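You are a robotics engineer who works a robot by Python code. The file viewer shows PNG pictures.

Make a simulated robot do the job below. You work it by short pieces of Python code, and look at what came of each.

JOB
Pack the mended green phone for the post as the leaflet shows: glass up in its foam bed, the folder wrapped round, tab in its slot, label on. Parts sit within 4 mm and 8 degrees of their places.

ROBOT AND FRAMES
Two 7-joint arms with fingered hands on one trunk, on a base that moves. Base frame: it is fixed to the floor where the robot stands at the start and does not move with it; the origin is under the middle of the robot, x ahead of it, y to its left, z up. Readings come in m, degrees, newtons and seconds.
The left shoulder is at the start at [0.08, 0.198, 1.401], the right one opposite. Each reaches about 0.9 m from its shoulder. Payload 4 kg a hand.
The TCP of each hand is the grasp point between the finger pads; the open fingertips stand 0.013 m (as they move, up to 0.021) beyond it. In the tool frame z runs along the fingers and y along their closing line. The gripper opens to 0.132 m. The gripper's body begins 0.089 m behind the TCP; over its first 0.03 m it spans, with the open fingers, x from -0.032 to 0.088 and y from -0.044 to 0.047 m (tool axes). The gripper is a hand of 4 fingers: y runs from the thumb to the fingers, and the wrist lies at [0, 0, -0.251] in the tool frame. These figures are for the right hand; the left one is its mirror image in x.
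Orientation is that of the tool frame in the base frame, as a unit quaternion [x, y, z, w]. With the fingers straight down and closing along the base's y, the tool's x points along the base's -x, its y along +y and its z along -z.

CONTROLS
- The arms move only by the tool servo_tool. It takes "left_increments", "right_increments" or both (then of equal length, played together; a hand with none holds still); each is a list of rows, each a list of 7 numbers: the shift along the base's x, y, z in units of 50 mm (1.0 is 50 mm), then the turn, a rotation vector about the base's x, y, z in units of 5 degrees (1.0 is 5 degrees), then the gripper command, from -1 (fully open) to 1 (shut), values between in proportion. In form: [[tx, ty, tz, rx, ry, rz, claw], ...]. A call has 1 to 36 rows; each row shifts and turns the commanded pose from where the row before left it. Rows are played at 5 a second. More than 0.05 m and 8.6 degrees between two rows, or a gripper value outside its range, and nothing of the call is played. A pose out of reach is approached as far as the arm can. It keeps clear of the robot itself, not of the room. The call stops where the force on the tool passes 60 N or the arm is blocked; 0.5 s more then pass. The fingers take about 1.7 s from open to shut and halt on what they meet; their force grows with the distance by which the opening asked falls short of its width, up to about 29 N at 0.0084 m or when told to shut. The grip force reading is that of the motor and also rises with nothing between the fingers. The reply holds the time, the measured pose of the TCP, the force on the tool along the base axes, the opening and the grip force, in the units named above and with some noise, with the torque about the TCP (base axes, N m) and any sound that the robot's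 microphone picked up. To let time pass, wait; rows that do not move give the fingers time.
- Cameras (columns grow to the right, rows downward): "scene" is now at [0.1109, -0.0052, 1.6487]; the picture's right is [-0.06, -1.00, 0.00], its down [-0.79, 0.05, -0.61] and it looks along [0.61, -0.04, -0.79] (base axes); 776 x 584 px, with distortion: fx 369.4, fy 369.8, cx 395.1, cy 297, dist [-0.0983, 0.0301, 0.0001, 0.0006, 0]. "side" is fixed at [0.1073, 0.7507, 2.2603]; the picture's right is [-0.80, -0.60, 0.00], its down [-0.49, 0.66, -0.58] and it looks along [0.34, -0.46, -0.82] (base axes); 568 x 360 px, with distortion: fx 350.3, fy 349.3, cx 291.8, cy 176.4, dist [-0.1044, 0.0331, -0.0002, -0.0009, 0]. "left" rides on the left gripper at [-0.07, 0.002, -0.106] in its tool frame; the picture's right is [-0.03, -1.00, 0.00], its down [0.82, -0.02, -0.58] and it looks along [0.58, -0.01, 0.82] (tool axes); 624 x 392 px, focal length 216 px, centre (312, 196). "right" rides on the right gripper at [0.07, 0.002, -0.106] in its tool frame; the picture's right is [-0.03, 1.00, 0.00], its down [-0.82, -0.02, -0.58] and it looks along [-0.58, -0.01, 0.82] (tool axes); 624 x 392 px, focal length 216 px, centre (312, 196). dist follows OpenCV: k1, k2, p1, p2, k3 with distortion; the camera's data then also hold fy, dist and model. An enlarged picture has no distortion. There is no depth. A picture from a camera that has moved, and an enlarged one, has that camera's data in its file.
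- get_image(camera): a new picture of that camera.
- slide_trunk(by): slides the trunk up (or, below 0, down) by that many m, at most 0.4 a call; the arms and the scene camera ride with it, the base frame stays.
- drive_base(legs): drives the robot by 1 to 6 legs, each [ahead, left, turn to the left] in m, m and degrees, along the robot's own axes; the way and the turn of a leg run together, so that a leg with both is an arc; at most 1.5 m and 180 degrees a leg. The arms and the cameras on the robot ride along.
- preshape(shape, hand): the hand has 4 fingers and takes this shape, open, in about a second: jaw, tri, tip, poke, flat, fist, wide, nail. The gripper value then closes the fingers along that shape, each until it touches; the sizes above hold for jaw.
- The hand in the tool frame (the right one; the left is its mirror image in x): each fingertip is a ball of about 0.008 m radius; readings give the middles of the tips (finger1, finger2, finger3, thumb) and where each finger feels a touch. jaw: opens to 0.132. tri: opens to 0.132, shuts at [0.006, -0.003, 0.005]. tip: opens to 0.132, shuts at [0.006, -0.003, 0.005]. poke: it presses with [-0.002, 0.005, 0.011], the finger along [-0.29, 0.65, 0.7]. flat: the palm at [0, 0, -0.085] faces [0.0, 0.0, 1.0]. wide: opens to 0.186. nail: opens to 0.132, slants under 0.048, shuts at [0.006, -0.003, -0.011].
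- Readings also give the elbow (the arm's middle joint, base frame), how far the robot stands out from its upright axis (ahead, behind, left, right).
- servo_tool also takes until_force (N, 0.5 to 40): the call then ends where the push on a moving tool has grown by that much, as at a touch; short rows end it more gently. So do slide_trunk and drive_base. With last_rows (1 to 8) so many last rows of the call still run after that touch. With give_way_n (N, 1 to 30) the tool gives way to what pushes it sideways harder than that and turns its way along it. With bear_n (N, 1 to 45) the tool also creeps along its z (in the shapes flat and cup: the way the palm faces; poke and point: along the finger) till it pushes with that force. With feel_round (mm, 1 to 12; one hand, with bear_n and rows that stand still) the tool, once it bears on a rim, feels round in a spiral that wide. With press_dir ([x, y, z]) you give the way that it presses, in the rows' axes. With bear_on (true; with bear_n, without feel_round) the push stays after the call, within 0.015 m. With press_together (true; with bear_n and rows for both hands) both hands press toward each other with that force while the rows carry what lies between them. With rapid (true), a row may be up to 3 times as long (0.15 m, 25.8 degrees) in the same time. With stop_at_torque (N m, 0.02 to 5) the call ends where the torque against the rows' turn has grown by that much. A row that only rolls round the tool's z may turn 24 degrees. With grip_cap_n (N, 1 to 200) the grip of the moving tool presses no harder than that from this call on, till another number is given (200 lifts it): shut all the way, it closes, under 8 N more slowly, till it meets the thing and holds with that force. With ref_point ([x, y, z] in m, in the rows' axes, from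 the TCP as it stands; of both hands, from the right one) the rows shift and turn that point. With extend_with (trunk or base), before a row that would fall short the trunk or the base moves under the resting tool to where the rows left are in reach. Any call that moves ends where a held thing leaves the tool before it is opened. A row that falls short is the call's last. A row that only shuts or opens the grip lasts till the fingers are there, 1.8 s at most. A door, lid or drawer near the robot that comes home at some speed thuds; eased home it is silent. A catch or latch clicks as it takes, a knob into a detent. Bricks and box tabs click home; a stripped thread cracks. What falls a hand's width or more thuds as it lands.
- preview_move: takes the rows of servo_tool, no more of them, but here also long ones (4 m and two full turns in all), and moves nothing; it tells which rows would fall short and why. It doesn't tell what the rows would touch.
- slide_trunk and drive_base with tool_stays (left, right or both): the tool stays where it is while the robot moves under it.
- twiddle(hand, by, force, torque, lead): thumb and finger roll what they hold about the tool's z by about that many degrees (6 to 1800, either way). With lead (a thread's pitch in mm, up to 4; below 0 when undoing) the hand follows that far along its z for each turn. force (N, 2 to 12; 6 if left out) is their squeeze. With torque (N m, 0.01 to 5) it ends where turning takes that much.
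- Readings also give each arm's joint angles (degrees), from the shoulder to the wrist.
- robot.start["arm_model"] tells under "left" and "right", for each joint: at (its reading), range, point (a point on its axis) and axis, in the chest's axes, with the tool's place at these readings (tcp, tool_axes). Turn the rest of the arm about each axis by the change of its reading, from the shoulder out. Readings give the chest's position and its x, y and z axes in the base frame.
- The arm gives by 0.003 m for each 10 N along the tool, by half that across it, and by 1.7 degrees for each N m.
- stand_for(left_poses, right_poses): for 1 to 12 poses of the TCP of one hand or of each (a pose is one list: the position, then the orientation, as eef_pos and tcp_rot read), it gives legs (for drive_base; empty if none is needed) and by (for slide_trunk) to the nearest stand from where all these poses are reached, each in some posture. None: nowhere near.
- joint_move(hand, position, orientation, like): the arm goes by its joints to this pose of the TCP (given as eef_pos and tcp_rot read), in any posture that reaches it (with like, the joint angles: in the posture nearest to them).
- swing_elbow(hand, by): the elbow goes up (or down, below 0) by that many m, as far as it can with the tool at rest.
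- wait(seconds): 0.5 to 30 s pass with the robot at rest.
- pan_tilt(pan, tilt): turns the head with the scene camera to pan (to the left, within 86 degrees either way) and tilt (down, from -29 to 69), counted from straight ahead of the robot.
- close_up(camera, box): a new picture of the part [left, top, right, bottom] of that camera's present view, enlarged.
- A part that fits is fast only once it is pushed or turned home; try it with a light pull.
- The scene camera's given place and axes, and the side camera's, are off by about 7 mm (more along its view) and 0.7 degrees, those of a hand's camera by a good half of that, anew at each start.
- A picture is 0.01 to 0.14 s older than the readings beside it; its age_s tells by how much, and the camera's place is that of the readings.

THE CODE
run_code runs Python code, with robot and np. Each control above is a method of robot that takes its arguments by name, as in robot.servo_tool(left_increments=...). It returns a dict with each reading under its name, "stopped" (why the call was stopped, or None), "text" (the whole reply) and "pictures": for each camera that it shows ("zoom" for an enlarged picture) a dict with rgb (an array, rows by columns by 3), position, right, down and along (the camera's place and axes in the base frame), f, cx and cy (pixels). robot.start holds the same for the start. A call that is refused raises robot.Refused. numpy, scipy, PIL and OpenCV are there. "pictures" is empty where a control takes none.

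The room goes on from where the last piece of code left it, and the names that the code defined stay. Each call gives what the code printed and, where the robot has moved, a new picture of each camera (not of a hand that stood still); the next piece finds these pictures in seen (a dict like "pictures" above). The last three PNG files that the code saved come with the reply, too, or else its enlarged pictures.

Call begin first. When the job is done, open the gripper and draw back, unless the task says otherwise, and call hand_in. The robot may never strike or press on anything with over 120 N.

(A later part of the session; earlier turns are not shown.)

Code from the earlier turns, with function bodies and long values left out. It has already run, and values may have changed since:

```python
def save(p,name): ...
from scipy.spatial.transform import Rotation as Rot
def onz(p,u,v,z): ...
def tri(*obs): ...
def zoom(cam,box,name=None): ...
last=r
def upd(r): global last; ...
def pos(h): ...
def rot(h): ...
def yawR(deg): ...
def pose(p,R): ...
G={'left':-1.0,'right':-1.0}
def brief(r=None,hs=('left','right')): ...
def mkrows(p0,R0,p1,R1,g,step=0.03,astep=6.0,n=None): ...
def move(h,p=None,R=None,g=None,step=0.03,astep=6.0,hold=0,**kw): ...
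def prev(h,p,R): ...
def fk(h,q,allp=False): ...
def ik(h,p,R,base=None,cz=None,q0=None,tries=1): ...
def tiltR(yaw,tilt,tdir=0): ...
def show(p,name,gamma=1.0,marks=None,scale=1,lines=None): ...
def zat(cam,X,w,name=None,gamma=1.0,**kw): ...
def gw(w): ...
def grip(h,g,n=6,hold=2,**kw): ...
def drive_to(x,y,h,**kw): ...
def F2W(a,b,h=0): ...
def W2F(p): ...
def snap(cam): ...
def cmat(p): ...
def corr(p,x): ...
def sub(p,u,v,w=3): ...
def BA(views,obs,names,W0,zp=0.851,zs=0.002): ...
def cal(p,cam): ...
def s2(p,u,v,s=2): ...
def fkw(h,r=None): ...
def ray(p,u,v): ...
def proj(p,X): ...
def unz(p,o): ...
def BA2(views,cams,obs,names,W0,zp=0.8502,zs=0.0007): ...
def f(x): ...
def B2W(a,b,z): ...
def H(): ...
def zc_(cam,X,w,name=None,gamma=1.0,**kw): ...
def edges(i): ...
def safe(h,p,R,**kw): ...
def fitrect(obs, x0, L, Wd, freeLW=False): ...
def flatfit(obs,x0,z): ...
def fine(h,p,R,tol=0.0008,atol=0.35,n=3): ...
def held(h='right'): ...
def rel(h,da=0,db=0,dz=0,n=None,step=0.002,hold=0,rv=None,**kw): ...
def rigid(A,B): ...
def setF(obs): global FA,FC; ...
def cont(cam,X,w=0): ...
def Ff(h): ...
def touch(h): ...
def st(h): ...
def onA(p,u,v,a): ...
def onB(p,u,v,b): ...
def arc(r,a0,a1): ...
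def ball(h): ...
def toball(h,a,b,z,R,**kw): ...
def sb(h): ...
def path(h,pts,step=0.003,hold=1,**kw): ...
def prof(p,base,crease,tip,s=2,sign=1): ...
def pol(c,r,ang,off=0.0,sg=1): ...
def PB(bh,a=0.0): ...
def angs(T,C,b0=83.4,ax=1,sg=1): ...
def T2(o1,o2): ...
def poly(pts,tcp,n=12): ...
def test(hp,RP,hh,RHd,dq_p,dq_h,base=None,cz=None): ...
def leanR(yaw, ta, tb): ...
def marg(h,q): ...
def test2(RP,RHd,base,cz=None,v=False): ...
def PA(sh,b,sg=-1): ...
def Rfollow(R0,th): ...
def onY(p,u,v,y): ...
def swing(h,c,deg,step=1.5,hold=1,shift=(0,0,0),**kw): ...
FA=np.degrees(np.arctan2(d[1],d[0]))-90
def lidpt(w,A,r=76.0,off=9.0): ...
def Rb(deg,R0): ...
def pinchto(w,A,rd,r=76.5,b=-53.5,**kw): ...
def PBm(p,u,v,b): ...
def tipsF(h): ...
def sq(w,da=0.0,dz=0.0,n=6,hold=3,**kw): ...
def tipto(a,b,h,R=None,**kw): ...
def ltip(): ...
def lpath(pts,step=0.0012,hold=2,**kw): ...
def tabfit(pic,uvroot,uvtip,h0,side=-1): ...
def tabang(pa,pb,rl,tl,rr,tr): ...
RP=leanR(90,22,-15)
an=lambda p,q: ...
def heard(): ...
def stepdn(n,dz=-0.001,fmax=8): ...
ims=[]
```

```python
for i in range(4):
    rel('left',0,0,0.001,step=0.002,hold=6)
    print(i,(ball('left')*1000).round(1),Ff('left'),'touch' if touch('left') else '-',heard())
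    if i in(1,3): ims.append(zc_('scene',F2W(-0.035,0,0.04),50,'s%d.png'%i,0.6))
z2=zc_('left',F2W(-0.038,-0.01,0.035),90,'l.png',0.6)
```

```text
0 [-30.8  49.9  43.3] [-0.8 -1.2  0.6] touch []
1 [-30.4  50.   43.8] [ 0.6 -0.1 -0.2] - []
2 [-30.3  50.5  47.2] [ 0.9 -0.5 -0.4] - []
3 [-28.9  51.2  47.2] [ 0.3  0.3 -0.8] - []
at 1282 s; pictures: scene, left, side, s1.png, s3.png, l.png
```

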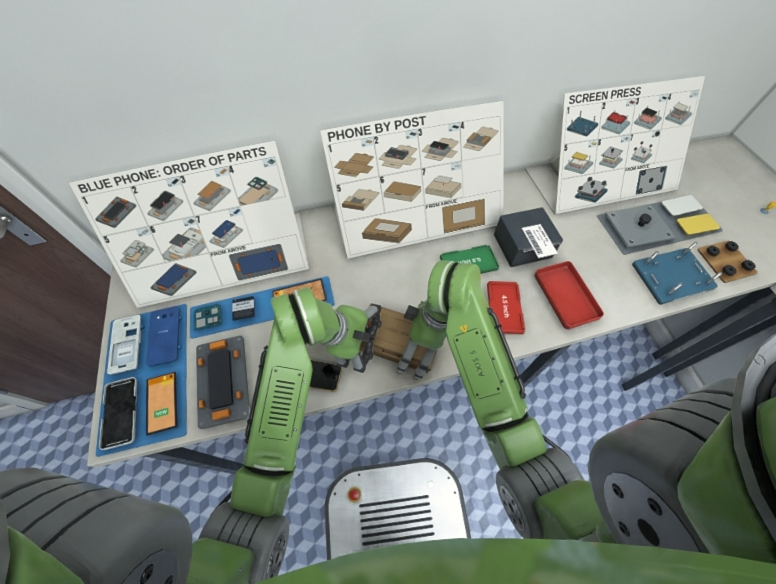

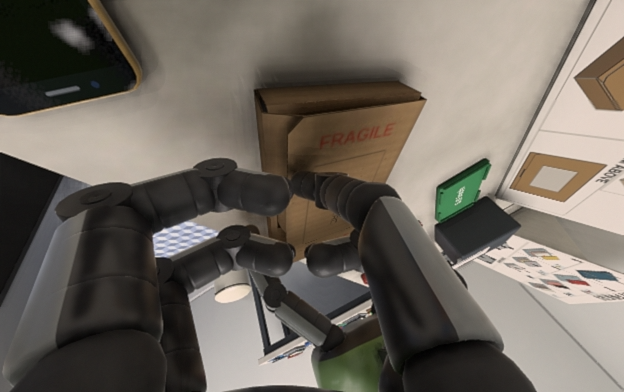

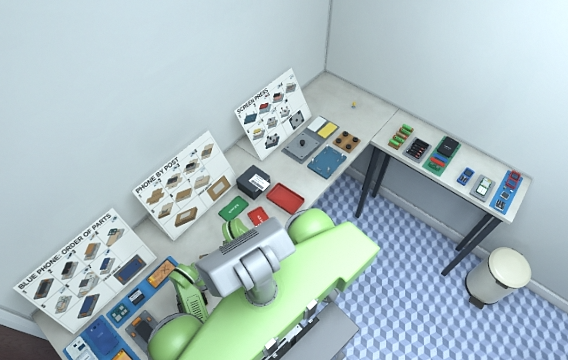

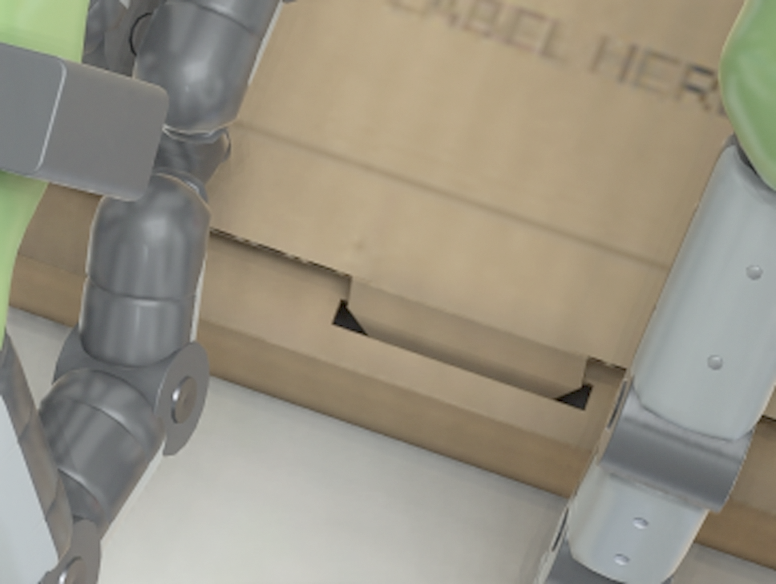

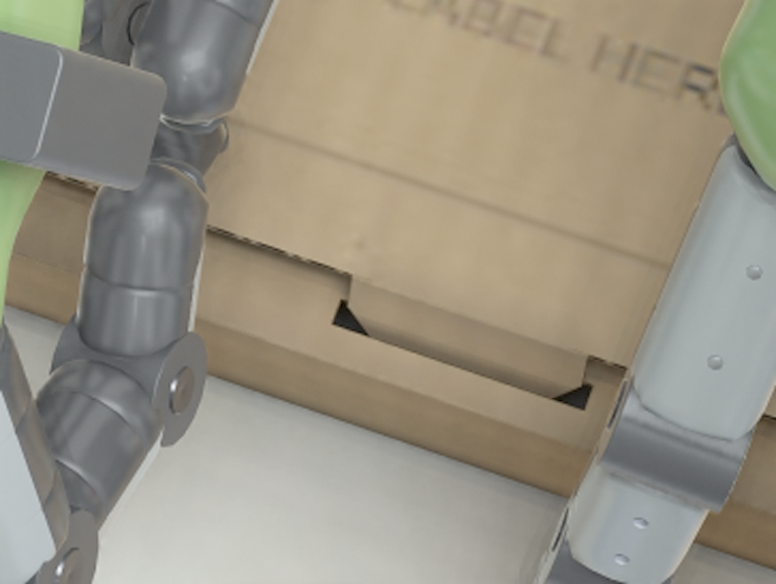

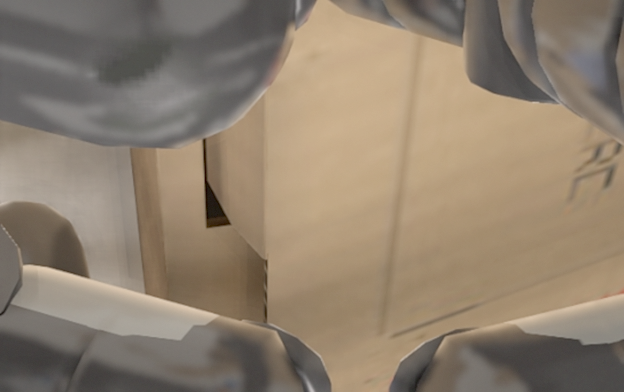

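```python
zs=ims[-1]
rr=T2((z2,266,259),(zs,587,357)); sh=T2((z2,233,227),(zs,585,383)); print('root R',rr,'shoulder R',sh,'slot front R',T2((z2,206,228),(zs,584,410)))
d=sh[0]-rr[0]; print('tab abs',np.degrees(np.arctan2(d[2],d[0]))%360,np.linalg.norm(d))
for i in range(3):
    upd(robot.wait(seconds=3)); print(Ff('left'),Ff('right'),heard())
zr=zc_('right',F2W(0.0,-0.083,0.03),330,'r.png',0.6)
zs=zc_('scene',F2W(-0.035,0,0.04),50,'s.png',0.6)
```

```text
root R (array([-37.8, -17.7,  35.9]), [0.0001, 0.0001]) shoulder R (array([-40. , -18. ,  30.3]), [0.0004, 0.0004]) slot front R (array([-43.1, -19. ,  28.7]), [0.0002, 0.0002])
tab abs 248.5522636728946 6.0241181927316125
[ 0.2 -0.8 -0.1] [ 0.6 -0.  -0.8] []
[0.3 0.5 0.5] [0.2 0.9 0.4] []
[ 0.6  0.1 -0.6] [ 0.1  0.8 -1. ] []
at 1291 s; pictures: scene, side, r.png, s.png
```

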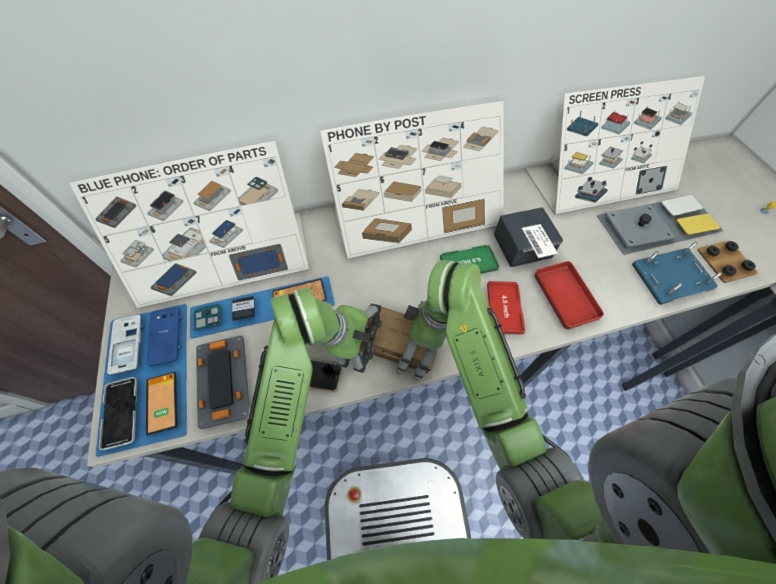

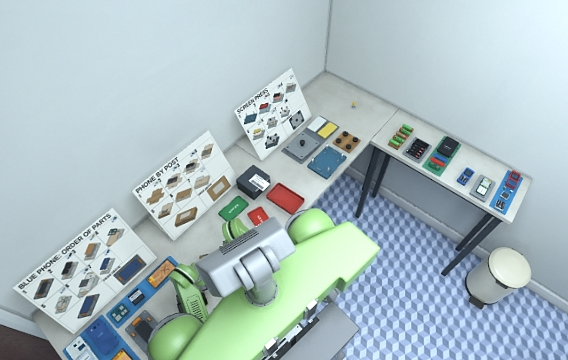

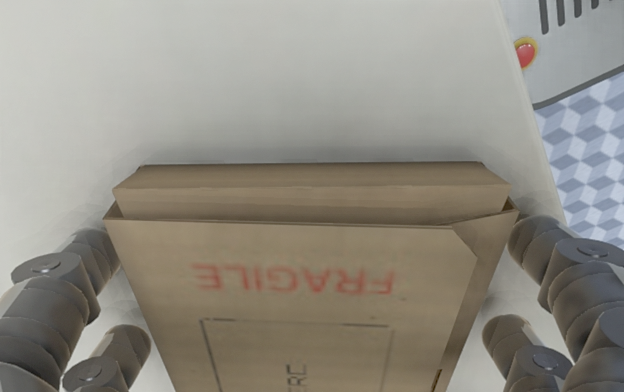

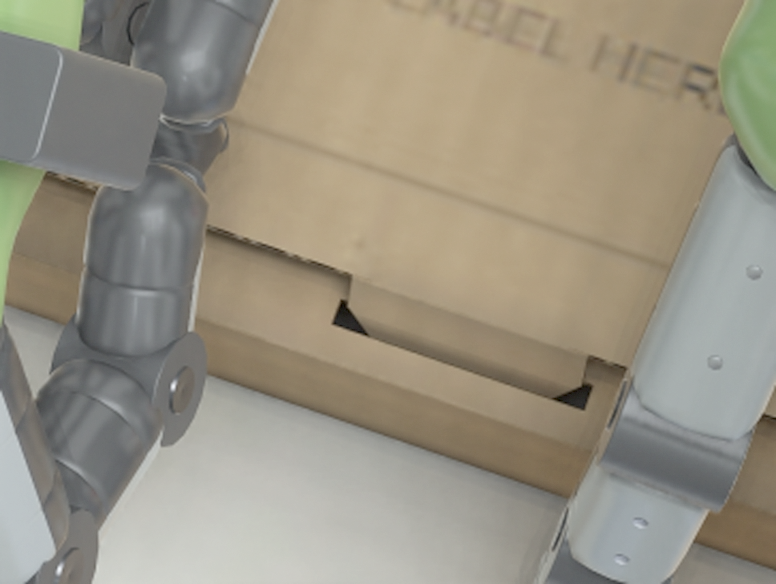

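```python
sq(0.105,0,0,n=1,hold=6,grip_cap_n=6); print(heard())
sq(0.099,0,0,n=1,hold=6); print(heard())
zs=zc_('scene',F2W(-0.035,0,0.04),50,'s0.png',0.6)
def Fm(h,n=4):
    f=[Ff(h)]
    for i in range(n-1):
        upd(robot.wait(seconds=0.5)); f.append(Ff(h))
    return np.mean(f,0).round(1)
for i in range(12):
    rel('left',0,0,-0.0008,step=0.002,hold=3); hd=heard(); hb=ball('left')[2]*1000
    print(i,(ball('left')*1000).round(1),'touch' if touch('left') else '-',hd,Fm('left'),heard())
    if hd and hb<41.5: break
    if Ff('left')[2]>7: break
zs=zc_('scene',F2W(-0.035,0,0.04),50,'s.png',0.6)
z2=zc_('left',F2W(-0.038,-0.01,0.035),90,'l.png',0.6)
```

```text
right [  3.1 -45.7  23.1] F [ 1.  -0.   0.7] w 0.1042 []  []
[[-58.3 -61.9  15. ]
 [-57.6 -26.7  21.3]
 [ 63.9 -26.8  20.2]
 [ 63.4 -63.1  14.8]] 0.0
[]
right [  3.1 -45.7  23.3] F [ 0.3 -0.3  1.2] w 0.1002 ['right_touch: [[0.0183, 0.0518, 0.0056], [-0.0179, 0.051, 0.0059], [-0.0184, -0.0516, 0.0056], [0.0179, -0.0505, 0.0058]]']  ['heard: click, click']
[[-54.6 -62.1  14.2]
 [-53.9 -26.8  20.6]
 [ 60.8 -26.8  20.8]
 [ 58.  -63.4  14.4]] 5.1
['heard: click, click']
0 [-30.4  50.   45.9] - [] [-0.3  0.3  0.2] []
1 [-30.5  50.   45.4] - [] [ 0.7 -0.1  0. ] []
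2 [-29.6  49.9  45.7] - [] [-0.  -0.2 -0.6] []
3 [-30.5  49.6  45. ] - [] [ 0.1 -0.3 -0.1] []
4 [-29.   49.4  43.8] - [] [ 0.2  0.3 -0.3] []
5 [-30.   48.9  41.2] - [] [-0.1  0.  -0.2] []
6 [-30.1  49.   41.2] - [] [ 0.  -0.2 -0.2] ['heard: click']
7 [-29.4  50.2  41.1] - ['heard: click'] [ 0.3 -0.2  0.2] []
at 1315 s; pictures: scene, right, left, side, s0.png, s.png, l.png
```

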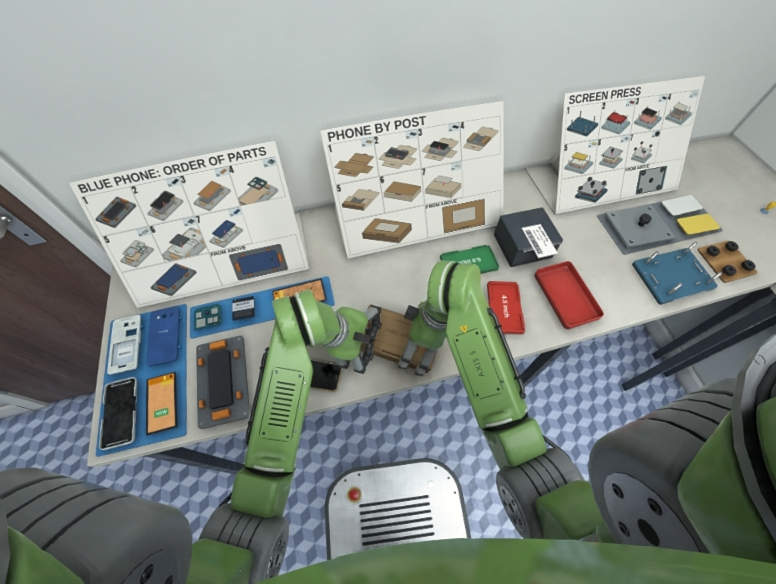

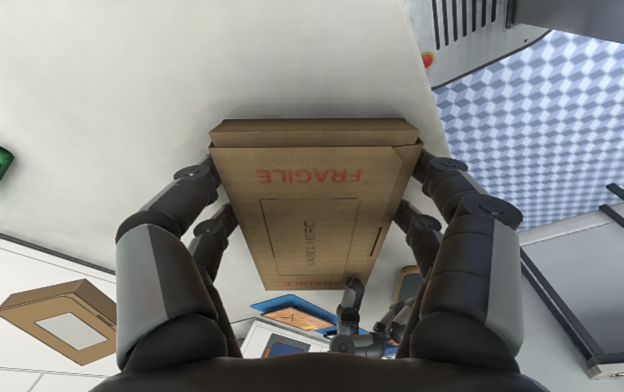

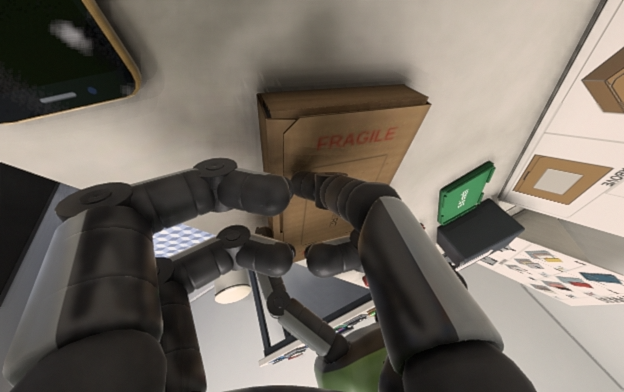

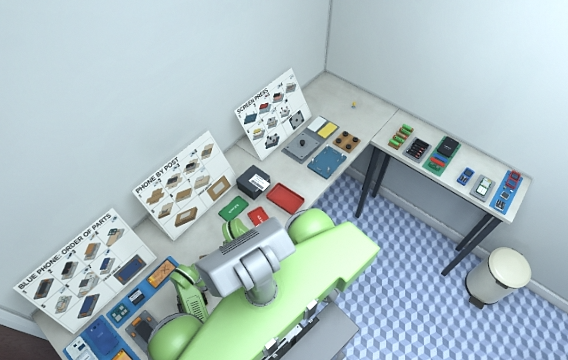

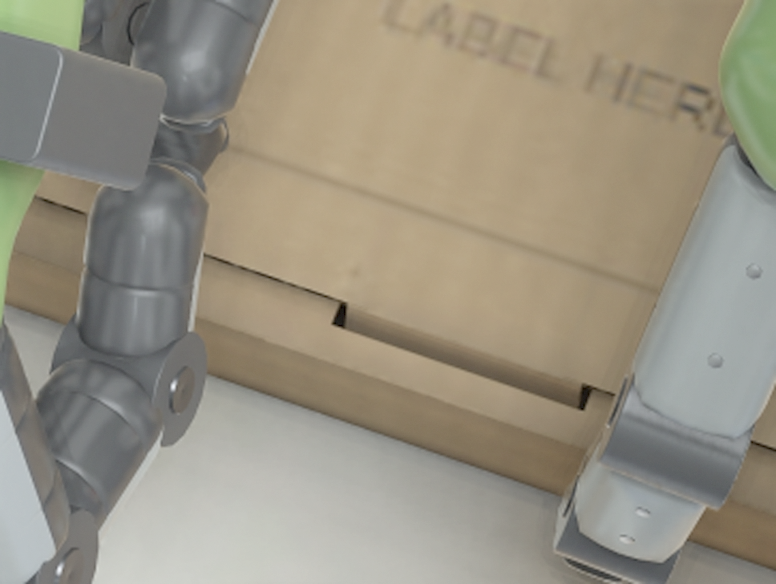

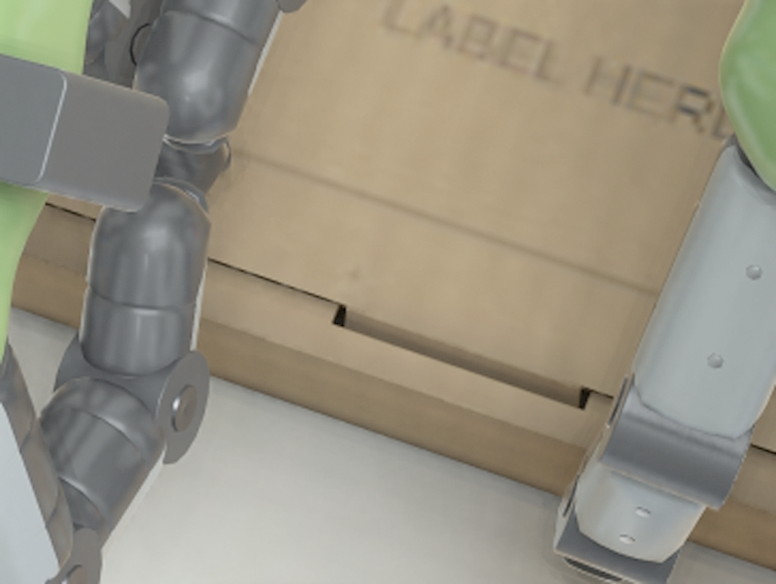

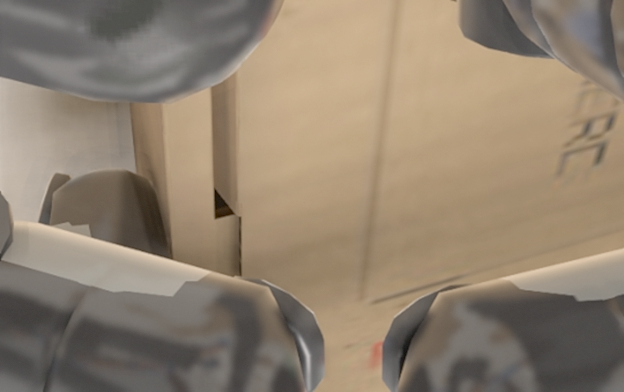

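```python
def rootuv(name=None):
    return zc_('scene',F2W(-0.035,0,0.04),50,name,0.6)
for cap in [4,2.5,1.2]:
    upd(robot.servo_tool(right_increments=[[0]*6+[G['right']]]*8,grip_cap_n=cap)); print(cap,heard(),last['right_grip_force'],last['right_grip_width'],touch('left'))
rootuv('s0.png')
sq(0.104,0,0,n=1,hold=8); print(heard(),touch('left'))
sq(0.112,0,0,n=1,hold=8); print(heard(),touch('left'))
upd(robot.wait(seconds=3)); print(heard(),touch('left'),Fm('left'))
rootuv('s.png')
zr=zc_('right',F2W(0.0,-0.083,0.03),330,'r.png',0.6)
```

```text
4 ['heard: click'] 4.2 0.101 []
2.5 [] 2.3 0.1003 []
1.2 ['heard: click'] 1.4 0.1024 ['left_touch: [-, -, -, [-0.0019, -0.0004, 0.016]]']
right [  3.1 -45.7  23.2] F [1.2 0.  0.3] w 0.1038 []  ['heard: click, click, click']
[[-55.9 -62.   14.4]
 [-56.3 -26.6  20.9]
 [ 62.2 -27.4  20.3]
 [ 62.5 -63.   15.3]] 0.0
['heard: click, click, click'] ['left_touch: [-, -, -, [-0.0012, 0.0001, 0.0166]]']
right [  3.  -45.7  23.2] F [-0.3  0.9  0. ] w 0.1111 []  ['heard: click']
[[-61.3 -61.9  16.1]
 [-60.6 -27.3  22. ]
 [ 67.  -27.6  22.4]
 [ 67.1 -62.6  15.1]] 0.2
['heard: click'] ['left_touch: [-, -, -, [-0.0016, 0.0002, 0.0149]]']
['heard: click, click'] ['left_touch: [-, -, -, [-0.0017, -0.0003, 0.016]]'] [ 0.3 -0.1  0.5]
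at 1329 s; pictures: scene, right, side, s0.png, s.png, r.png
```

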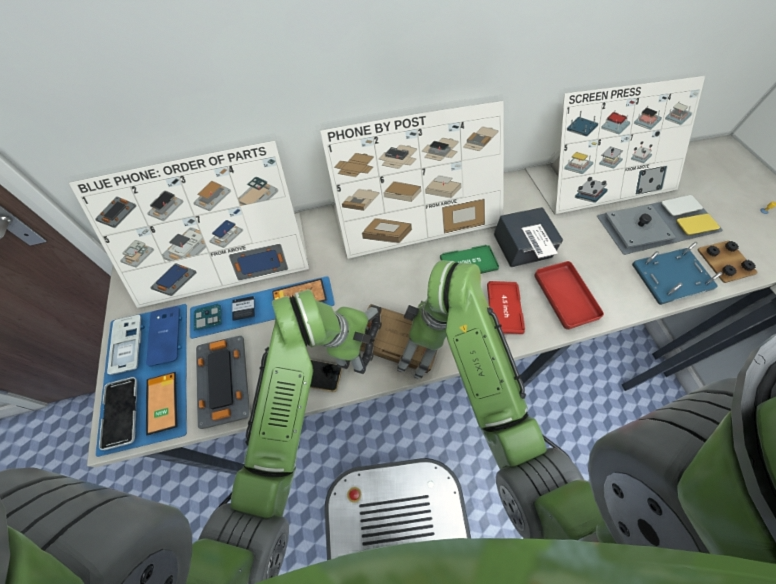

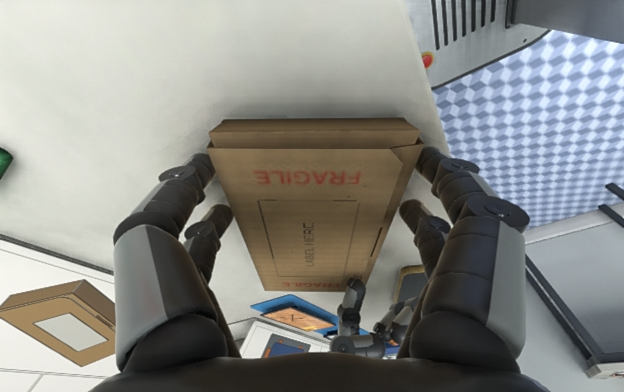

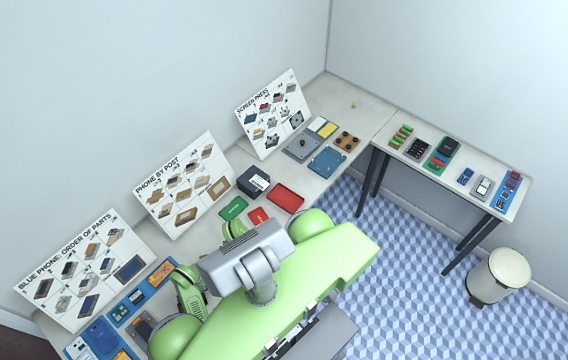

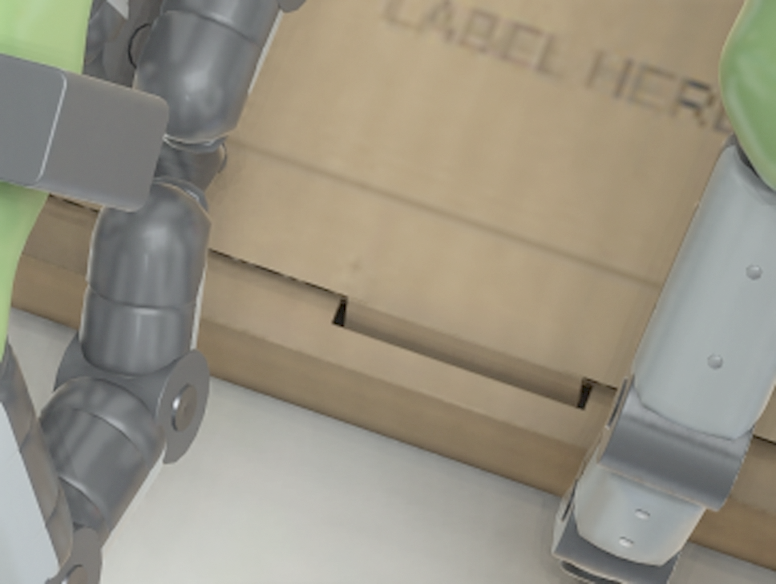

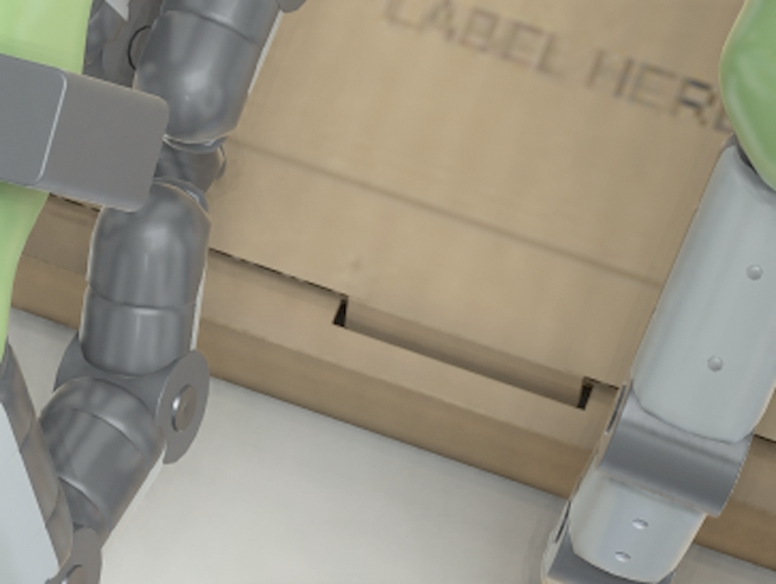

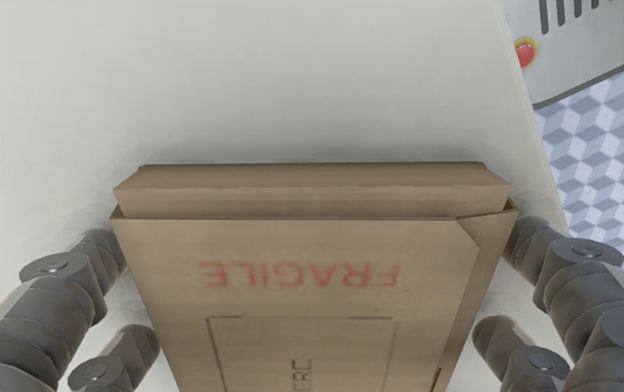

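```python
sq(0.128,0,0,n=1,hold=4); print(heard())
rel('left',0,0,0.03,step=0.006,hold=3); print(heard())
toball('left',-0.045,0.06,0.15,RP,step=0.01,hold=2); print(heard())
upd(robot.wait(seconds=5)); print(heard())
z2=zc_('left',F2W(-0.035,0.0,0.04),110,'l.png',0.6)
zs=rootuv('s.png')
zr=zc_('right',F2W(0.0,-0.083,0.03),330,'r.png',0.6)
```

```text
right [  3.  -45.7  23.2] F [ 0.1 -0.  -0.5] w 0.1276 []  ['heard: click, click']
[[-69.2 -62.   15. ]
 [-69.  -27.3  21.7]
 [ 75.7 -27.5  22.1]
 [ 74.6 -62.9  15.6]] 0.1
['heard: click, click']
['heard: click']
[]
[]
at 1339 s; pictures: scene, right, left, side, l.png, s.png, r.png
```

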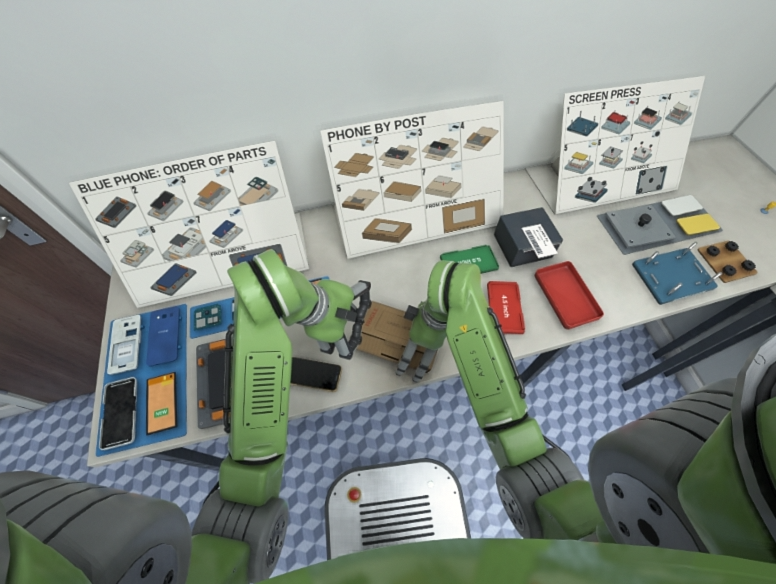

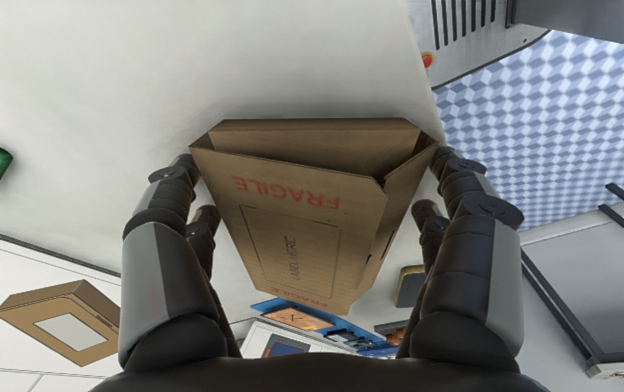

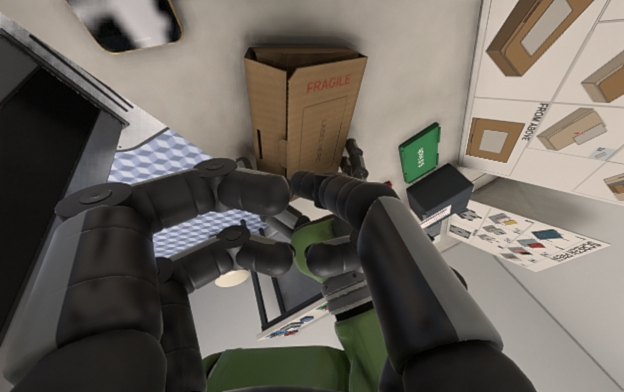

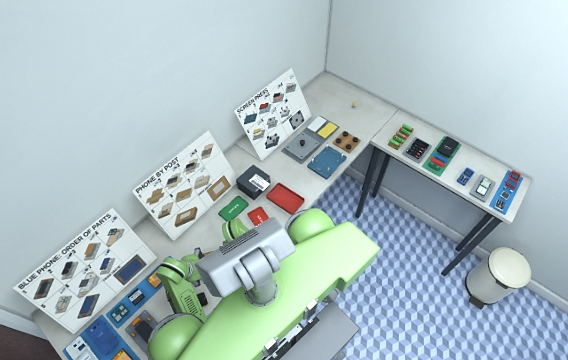

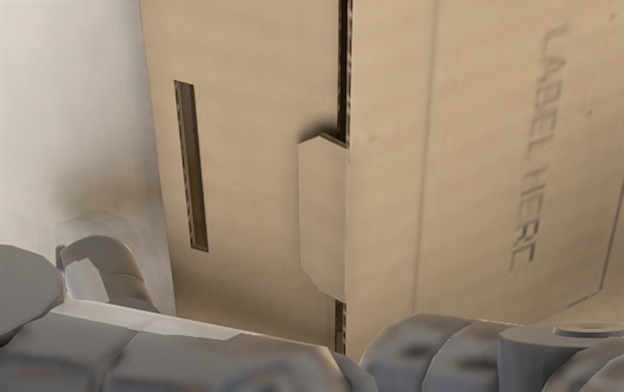

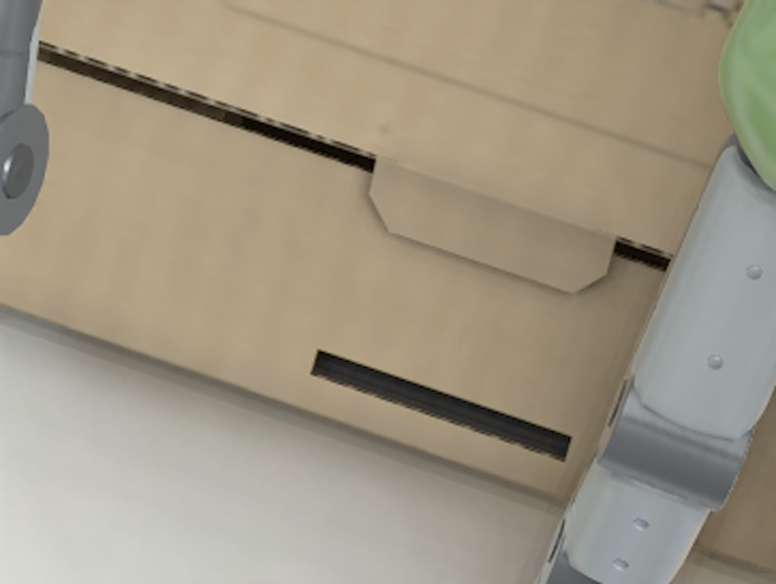

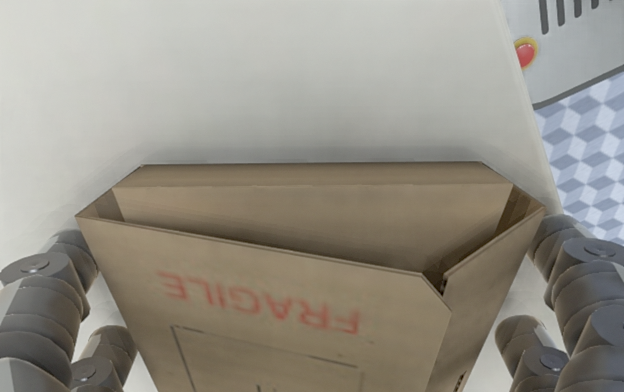

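```python
tabang(z2,zs,[(347,147),(376,156)],[(298,145),(390,232)],[(344,303),(616,236)],[(300,264),(575,294)])
def prof(zr,Bb,Cb,Bf,Cf,Tf,Lc):
    bR=-0.0815
    Bb,Cb,Bf,Cf,Lc=[onB(zr,*q,bR)*1000 for q in (Bb,Cb,Bf,Cf,Lc)]; Tf=onB(zr,*Tf,bR+0.004)*1000
    print([v.round(1)[[0,2]].tolist() for v in (Bb,Cb,Bf,Cf,Tf,Lc)])
    print('base',an(Bf,Bb),'back wall',an(Bb,Cb),'lid',an(Cb,Lc),'front wall',180-an(Bf,Cf),'flap',180-an(Cf,Tf))
prof(zr,(143,166),(75,215),(483,162),(544,207),(444,274),(421,274))
```

```text
(array([-25.1,  18.2,  53.4]), [0.0002, 0.0002])
(array([-31.9,  13.9,  44.7]), [0.0, 0.0])
(array([-26.1, -17.9,  53.7]), [0.0002, 0.0002])
(array([-32.5, -14.1,  44.4]), [0.0, 0.0])
abs 232 len 11.0
abs 235 len 11.3
[[52.9, -2.2], [62.8, 24.7], [-48.0, 2.3], [-55.2, 27.5], [-26.8, 47.1], [-20.2, 51.6]]
base -2.5324437529987494 back wall 69.74961824139338 lid 162.04246225956027 front wall 74.09705474193296 flap 145.30398320712024
at 1339 s; pictures: none, as the robot has not moved
```

```python
FC=F2W(0.0047,0.0003,0.001); FA-=1.6; Rz=Rot.from_euler('z',FA,degrees=True); bax=Rz.apply([0,1,0]); print(FC,FA)
RS=leanR(90,0,19)
safe('right',F2W(0.001,-0.054,0.0225),RS,step=0.002,astep=1.5,hold=2,until_force=3); st('right'); print(tipsF('right'))
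sq(0.112,0,0,n=2,hold=6,grip_cap_n=10)
safe('left',F2W(-0.02,0.07,0.16),leanR(90,28,-6),step=0.01,hold=1)
upd(robot.preshape(shape='jaw',hand='left')); G['left']=-1
grip('left',gw(0.100),n=3,hold=3); TL=np.array([0.018,0.0572,0.0048]); print(last['left_fingertips'])
RL=leanR(90,28,-4)
tipto(-60,25,90,step=0.01,hold=2,until_force=3); st('left'); print(tipsF('left'))
z2=zc_('left',F2W(-0.035,0.0,0.045),150,'l.png',0.6)
zs=zc_('scene',F2W(-0.035,0,0.04),60,'s.png',0.6)
zr=zc_('right',F2W(-0.03,-0.0,0.045),200,'r.png',0.6)
```

```text
[0.6649 0.4946 0.851 ] -37.506402485089666
right [  1.6 -53.7  21.3] F [ 0.2 -0.6  0.7] w 0.1276 []  []
[[-70.5 -69.   10.6]
 [-70.6 -35.6  22.5]
 [ 74.1 -35.2  23.1]
 [ 73.3 -69.2  11.3]]
right [  1.7 -53.7  21.3] F [0.7 0.7 0.6] w 0.1111 [] stopped in row 8 (right hand): the held thing left the tool; the commanded pose is now the measured one []
[[-62.3 -70.1  11.2]
 [-63.7 -35.   22.2]
 [ 66.2 -34.4  22.5]
 [ 66.7 -69.   10.6]] 0.1
[[-0.0187, 0.0588, 0.0049], [0.0185, 0.0587, 0.0047], [0.0179, -0.0581, 0.0052], [-0.0185, -0.0576, 0.005]]
left [-10.3  44.6 120.7] F [-0.2  0.3 -0.2] w 0.0961 []  []
[[-59.7  62.   87.9]
 [-60.3  24.9  90.4]
 [ 43.3  27.3 144.2]
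 [ 43.3  63.6 141.9]]
at 1351 s; pictures: scene, right, left, side, l.png, s.png, r.png
```

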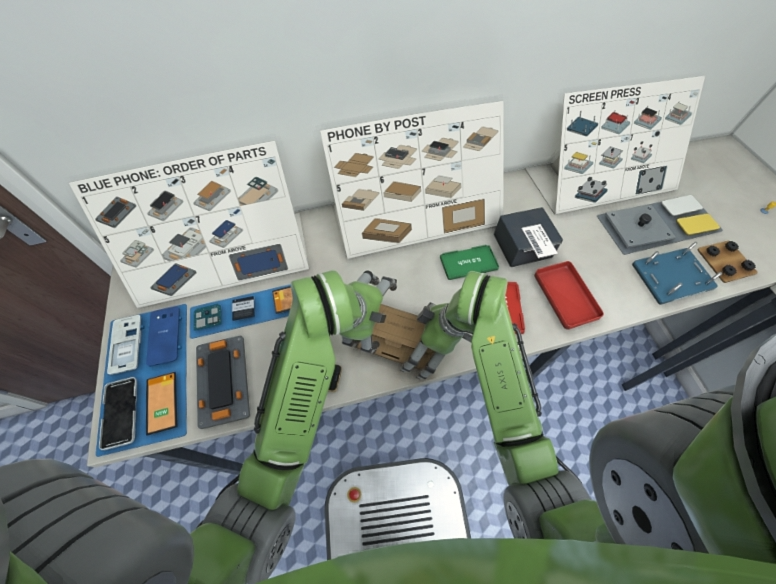

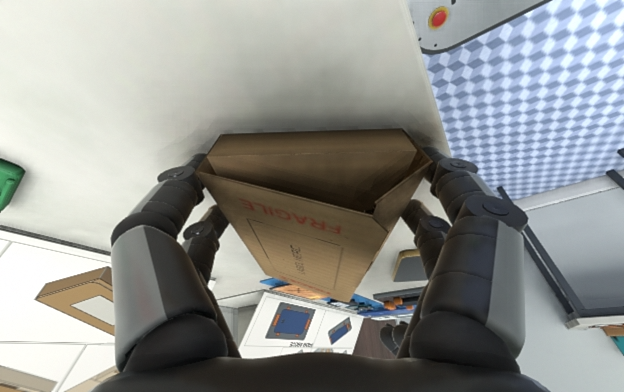

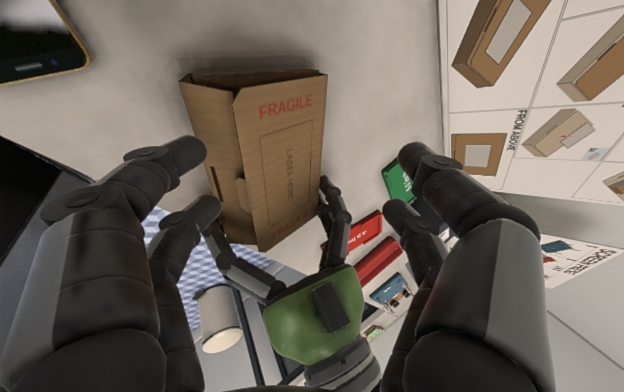

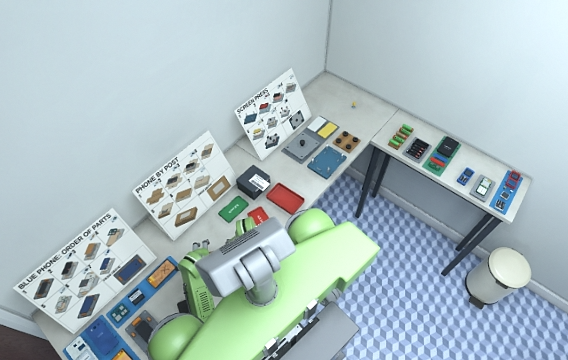

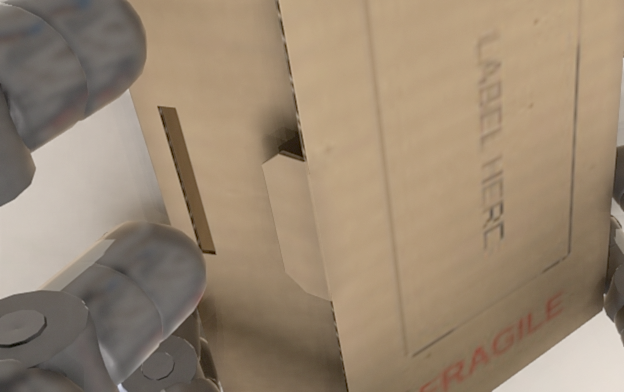

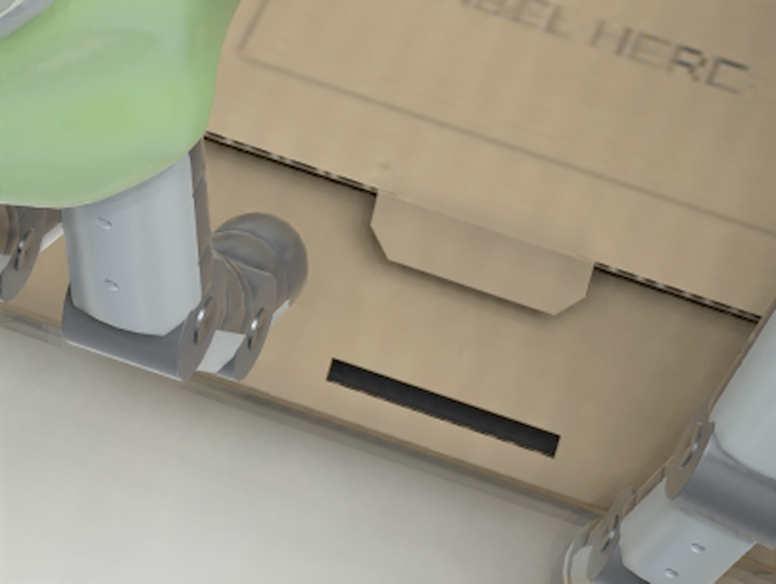

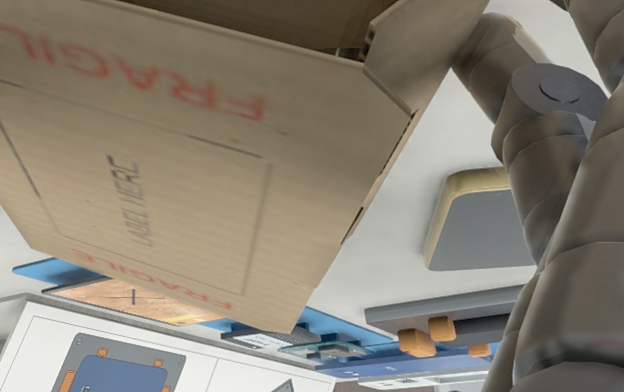

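```python
tabang(z2,zs,[(305,160),(377,192)],[(262,165),(388,260)],[(331,301),(595,263)],[(286,271),(556,315)])
print('ball',T2((z2,150,279),(zs,259,262)),tipsF('left')[1])
tipto(-52,3,62,step=0.005,hold=1,until_force=3); st('left')
lpath([(-47,3,46)],step=0.0015,hold=3,until_force=4); print(tipsF('left')[:2]); st('right')
z2=zc_('left',F2W(-0.035,0.0,0.045),150,'l.png',0.6)
zs=zc_('scene',F2W(-0.035,0,0.04),60,'s.png',0.6)
zr=zc_('right',F2W(-0.035,-0.0,0.045),130,'r.png',0.6)
```

```text
(array([-29.5,  16.8,  57.2]), [0.0004, 0.0004])
(array([-36.6,  12.4,  49. ]), [0.0005, 0.0005])
(array([-29.4, -19.6,  57.9]), [0.0004, 0.0004])
(array([-36.2, -15.6,  48.9]), [0.0005, 0.0005])
abs 229 len 10.8
abs 233 len 11.3
ball (array([-59.1,  23.8,  89.2]), [0.0, 0.0]) [-60.3  24.9  90.4]
left [-4.  21.7 91.7] F [-0.5 -0.  -0.2] w 0.0961 []  []
[-47.    3.7  44.8] [0.8 0.3 1. ] ['left_touch: [[-0.0228, 0.062, 0.0137], -, -, -]']  []
[[-47.9  40.3  41.8]
 [-48.4   3.2  44.2]]
right [  1.8 -53.8  21.3] F [ 0.1  0.4 -1.3] w 0.1117 []  []
at 1356 s; pictures: scene, left, side, l.png, s.png, r.png
```

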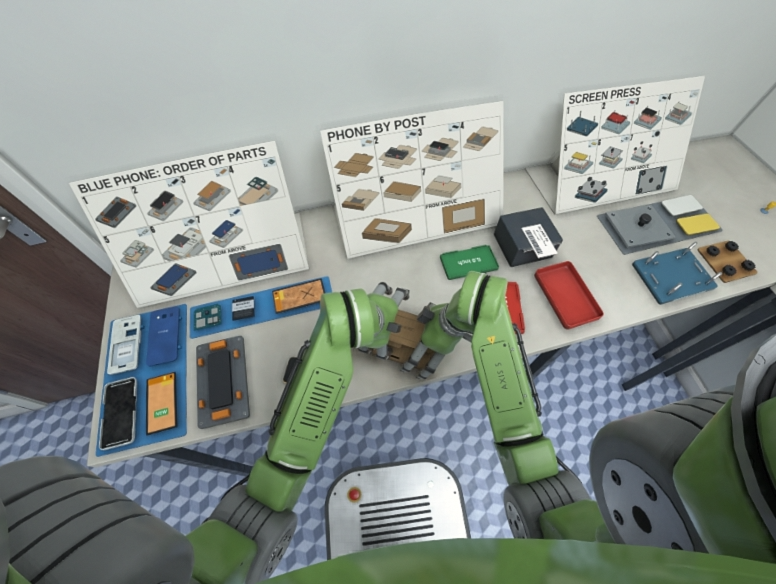

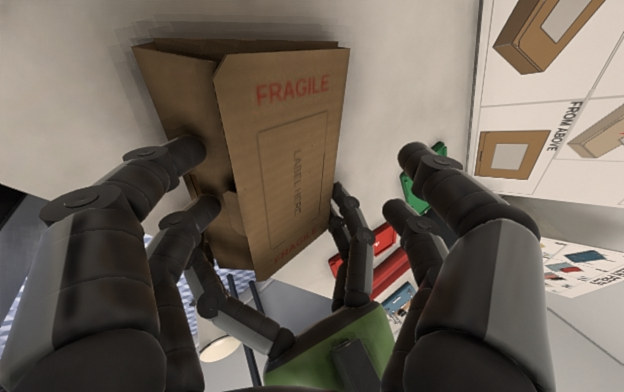

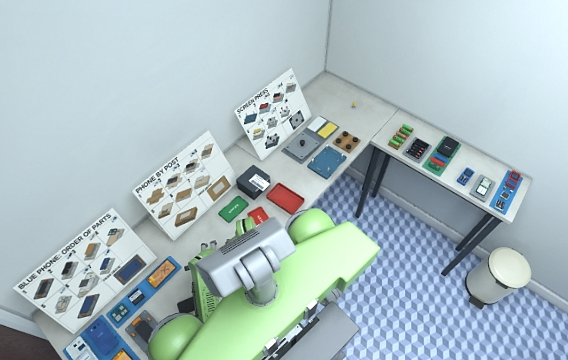

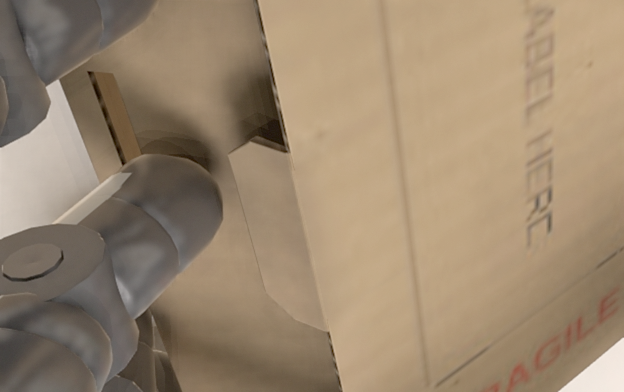

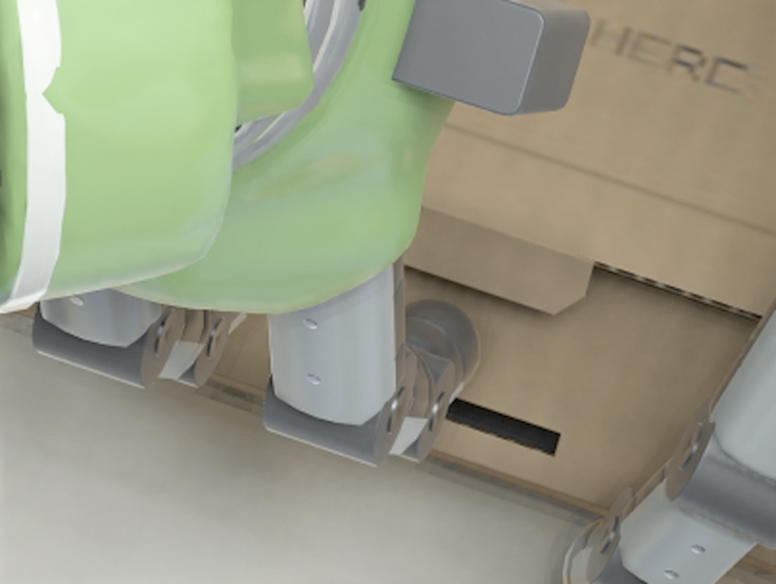

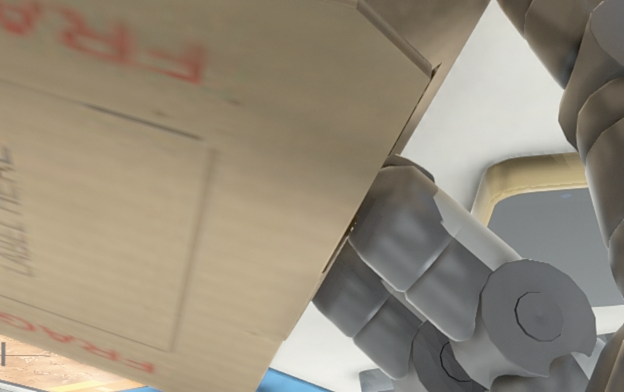

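```python
lpath([(-46,2,49.4)],step=0.0015,hold=2)
lpath([(-42,2,49.2),(-36.5,2,50.5)],step=0.001,hold=3,until_force=6); print(tipsF('left')[:2]); st('right')
z2=zc_('left',F2W(-0.03,0.0,0.05),150,'l.png',0.6)
zs=zc_('scene',F2W(-0.035,0,0.04),60,'s.png',0.6)
zr=zc_('right',F2W(-0.03,-0.0,0.05),130,'r.png',0.6)
```

```text
[-44.8   2.5  49.7] [-0.3  0.3 -0.2] []  []
[-37.1   0.5  50.9] [-0.9  0.   0.6] ['left_touch: [[-0.0234, 0.062, 0.0144], [0.018, 0.0508, 0.0072], -, -]']  []
[[-37.9  37.1  47.8]
 [-38.5  -0.1  50.3]]
right [  1.9 -53.8  21.1] F [1.4 0.1 0.3] w 0.1115 ['right_touch: [-, -, [-0.0186, -0.0577, 0.0008], [0.0177, -0.0578, -0.012]]']  []
at 1361 s; pictures: scene, left, side, l.png, s.png, r.png
```

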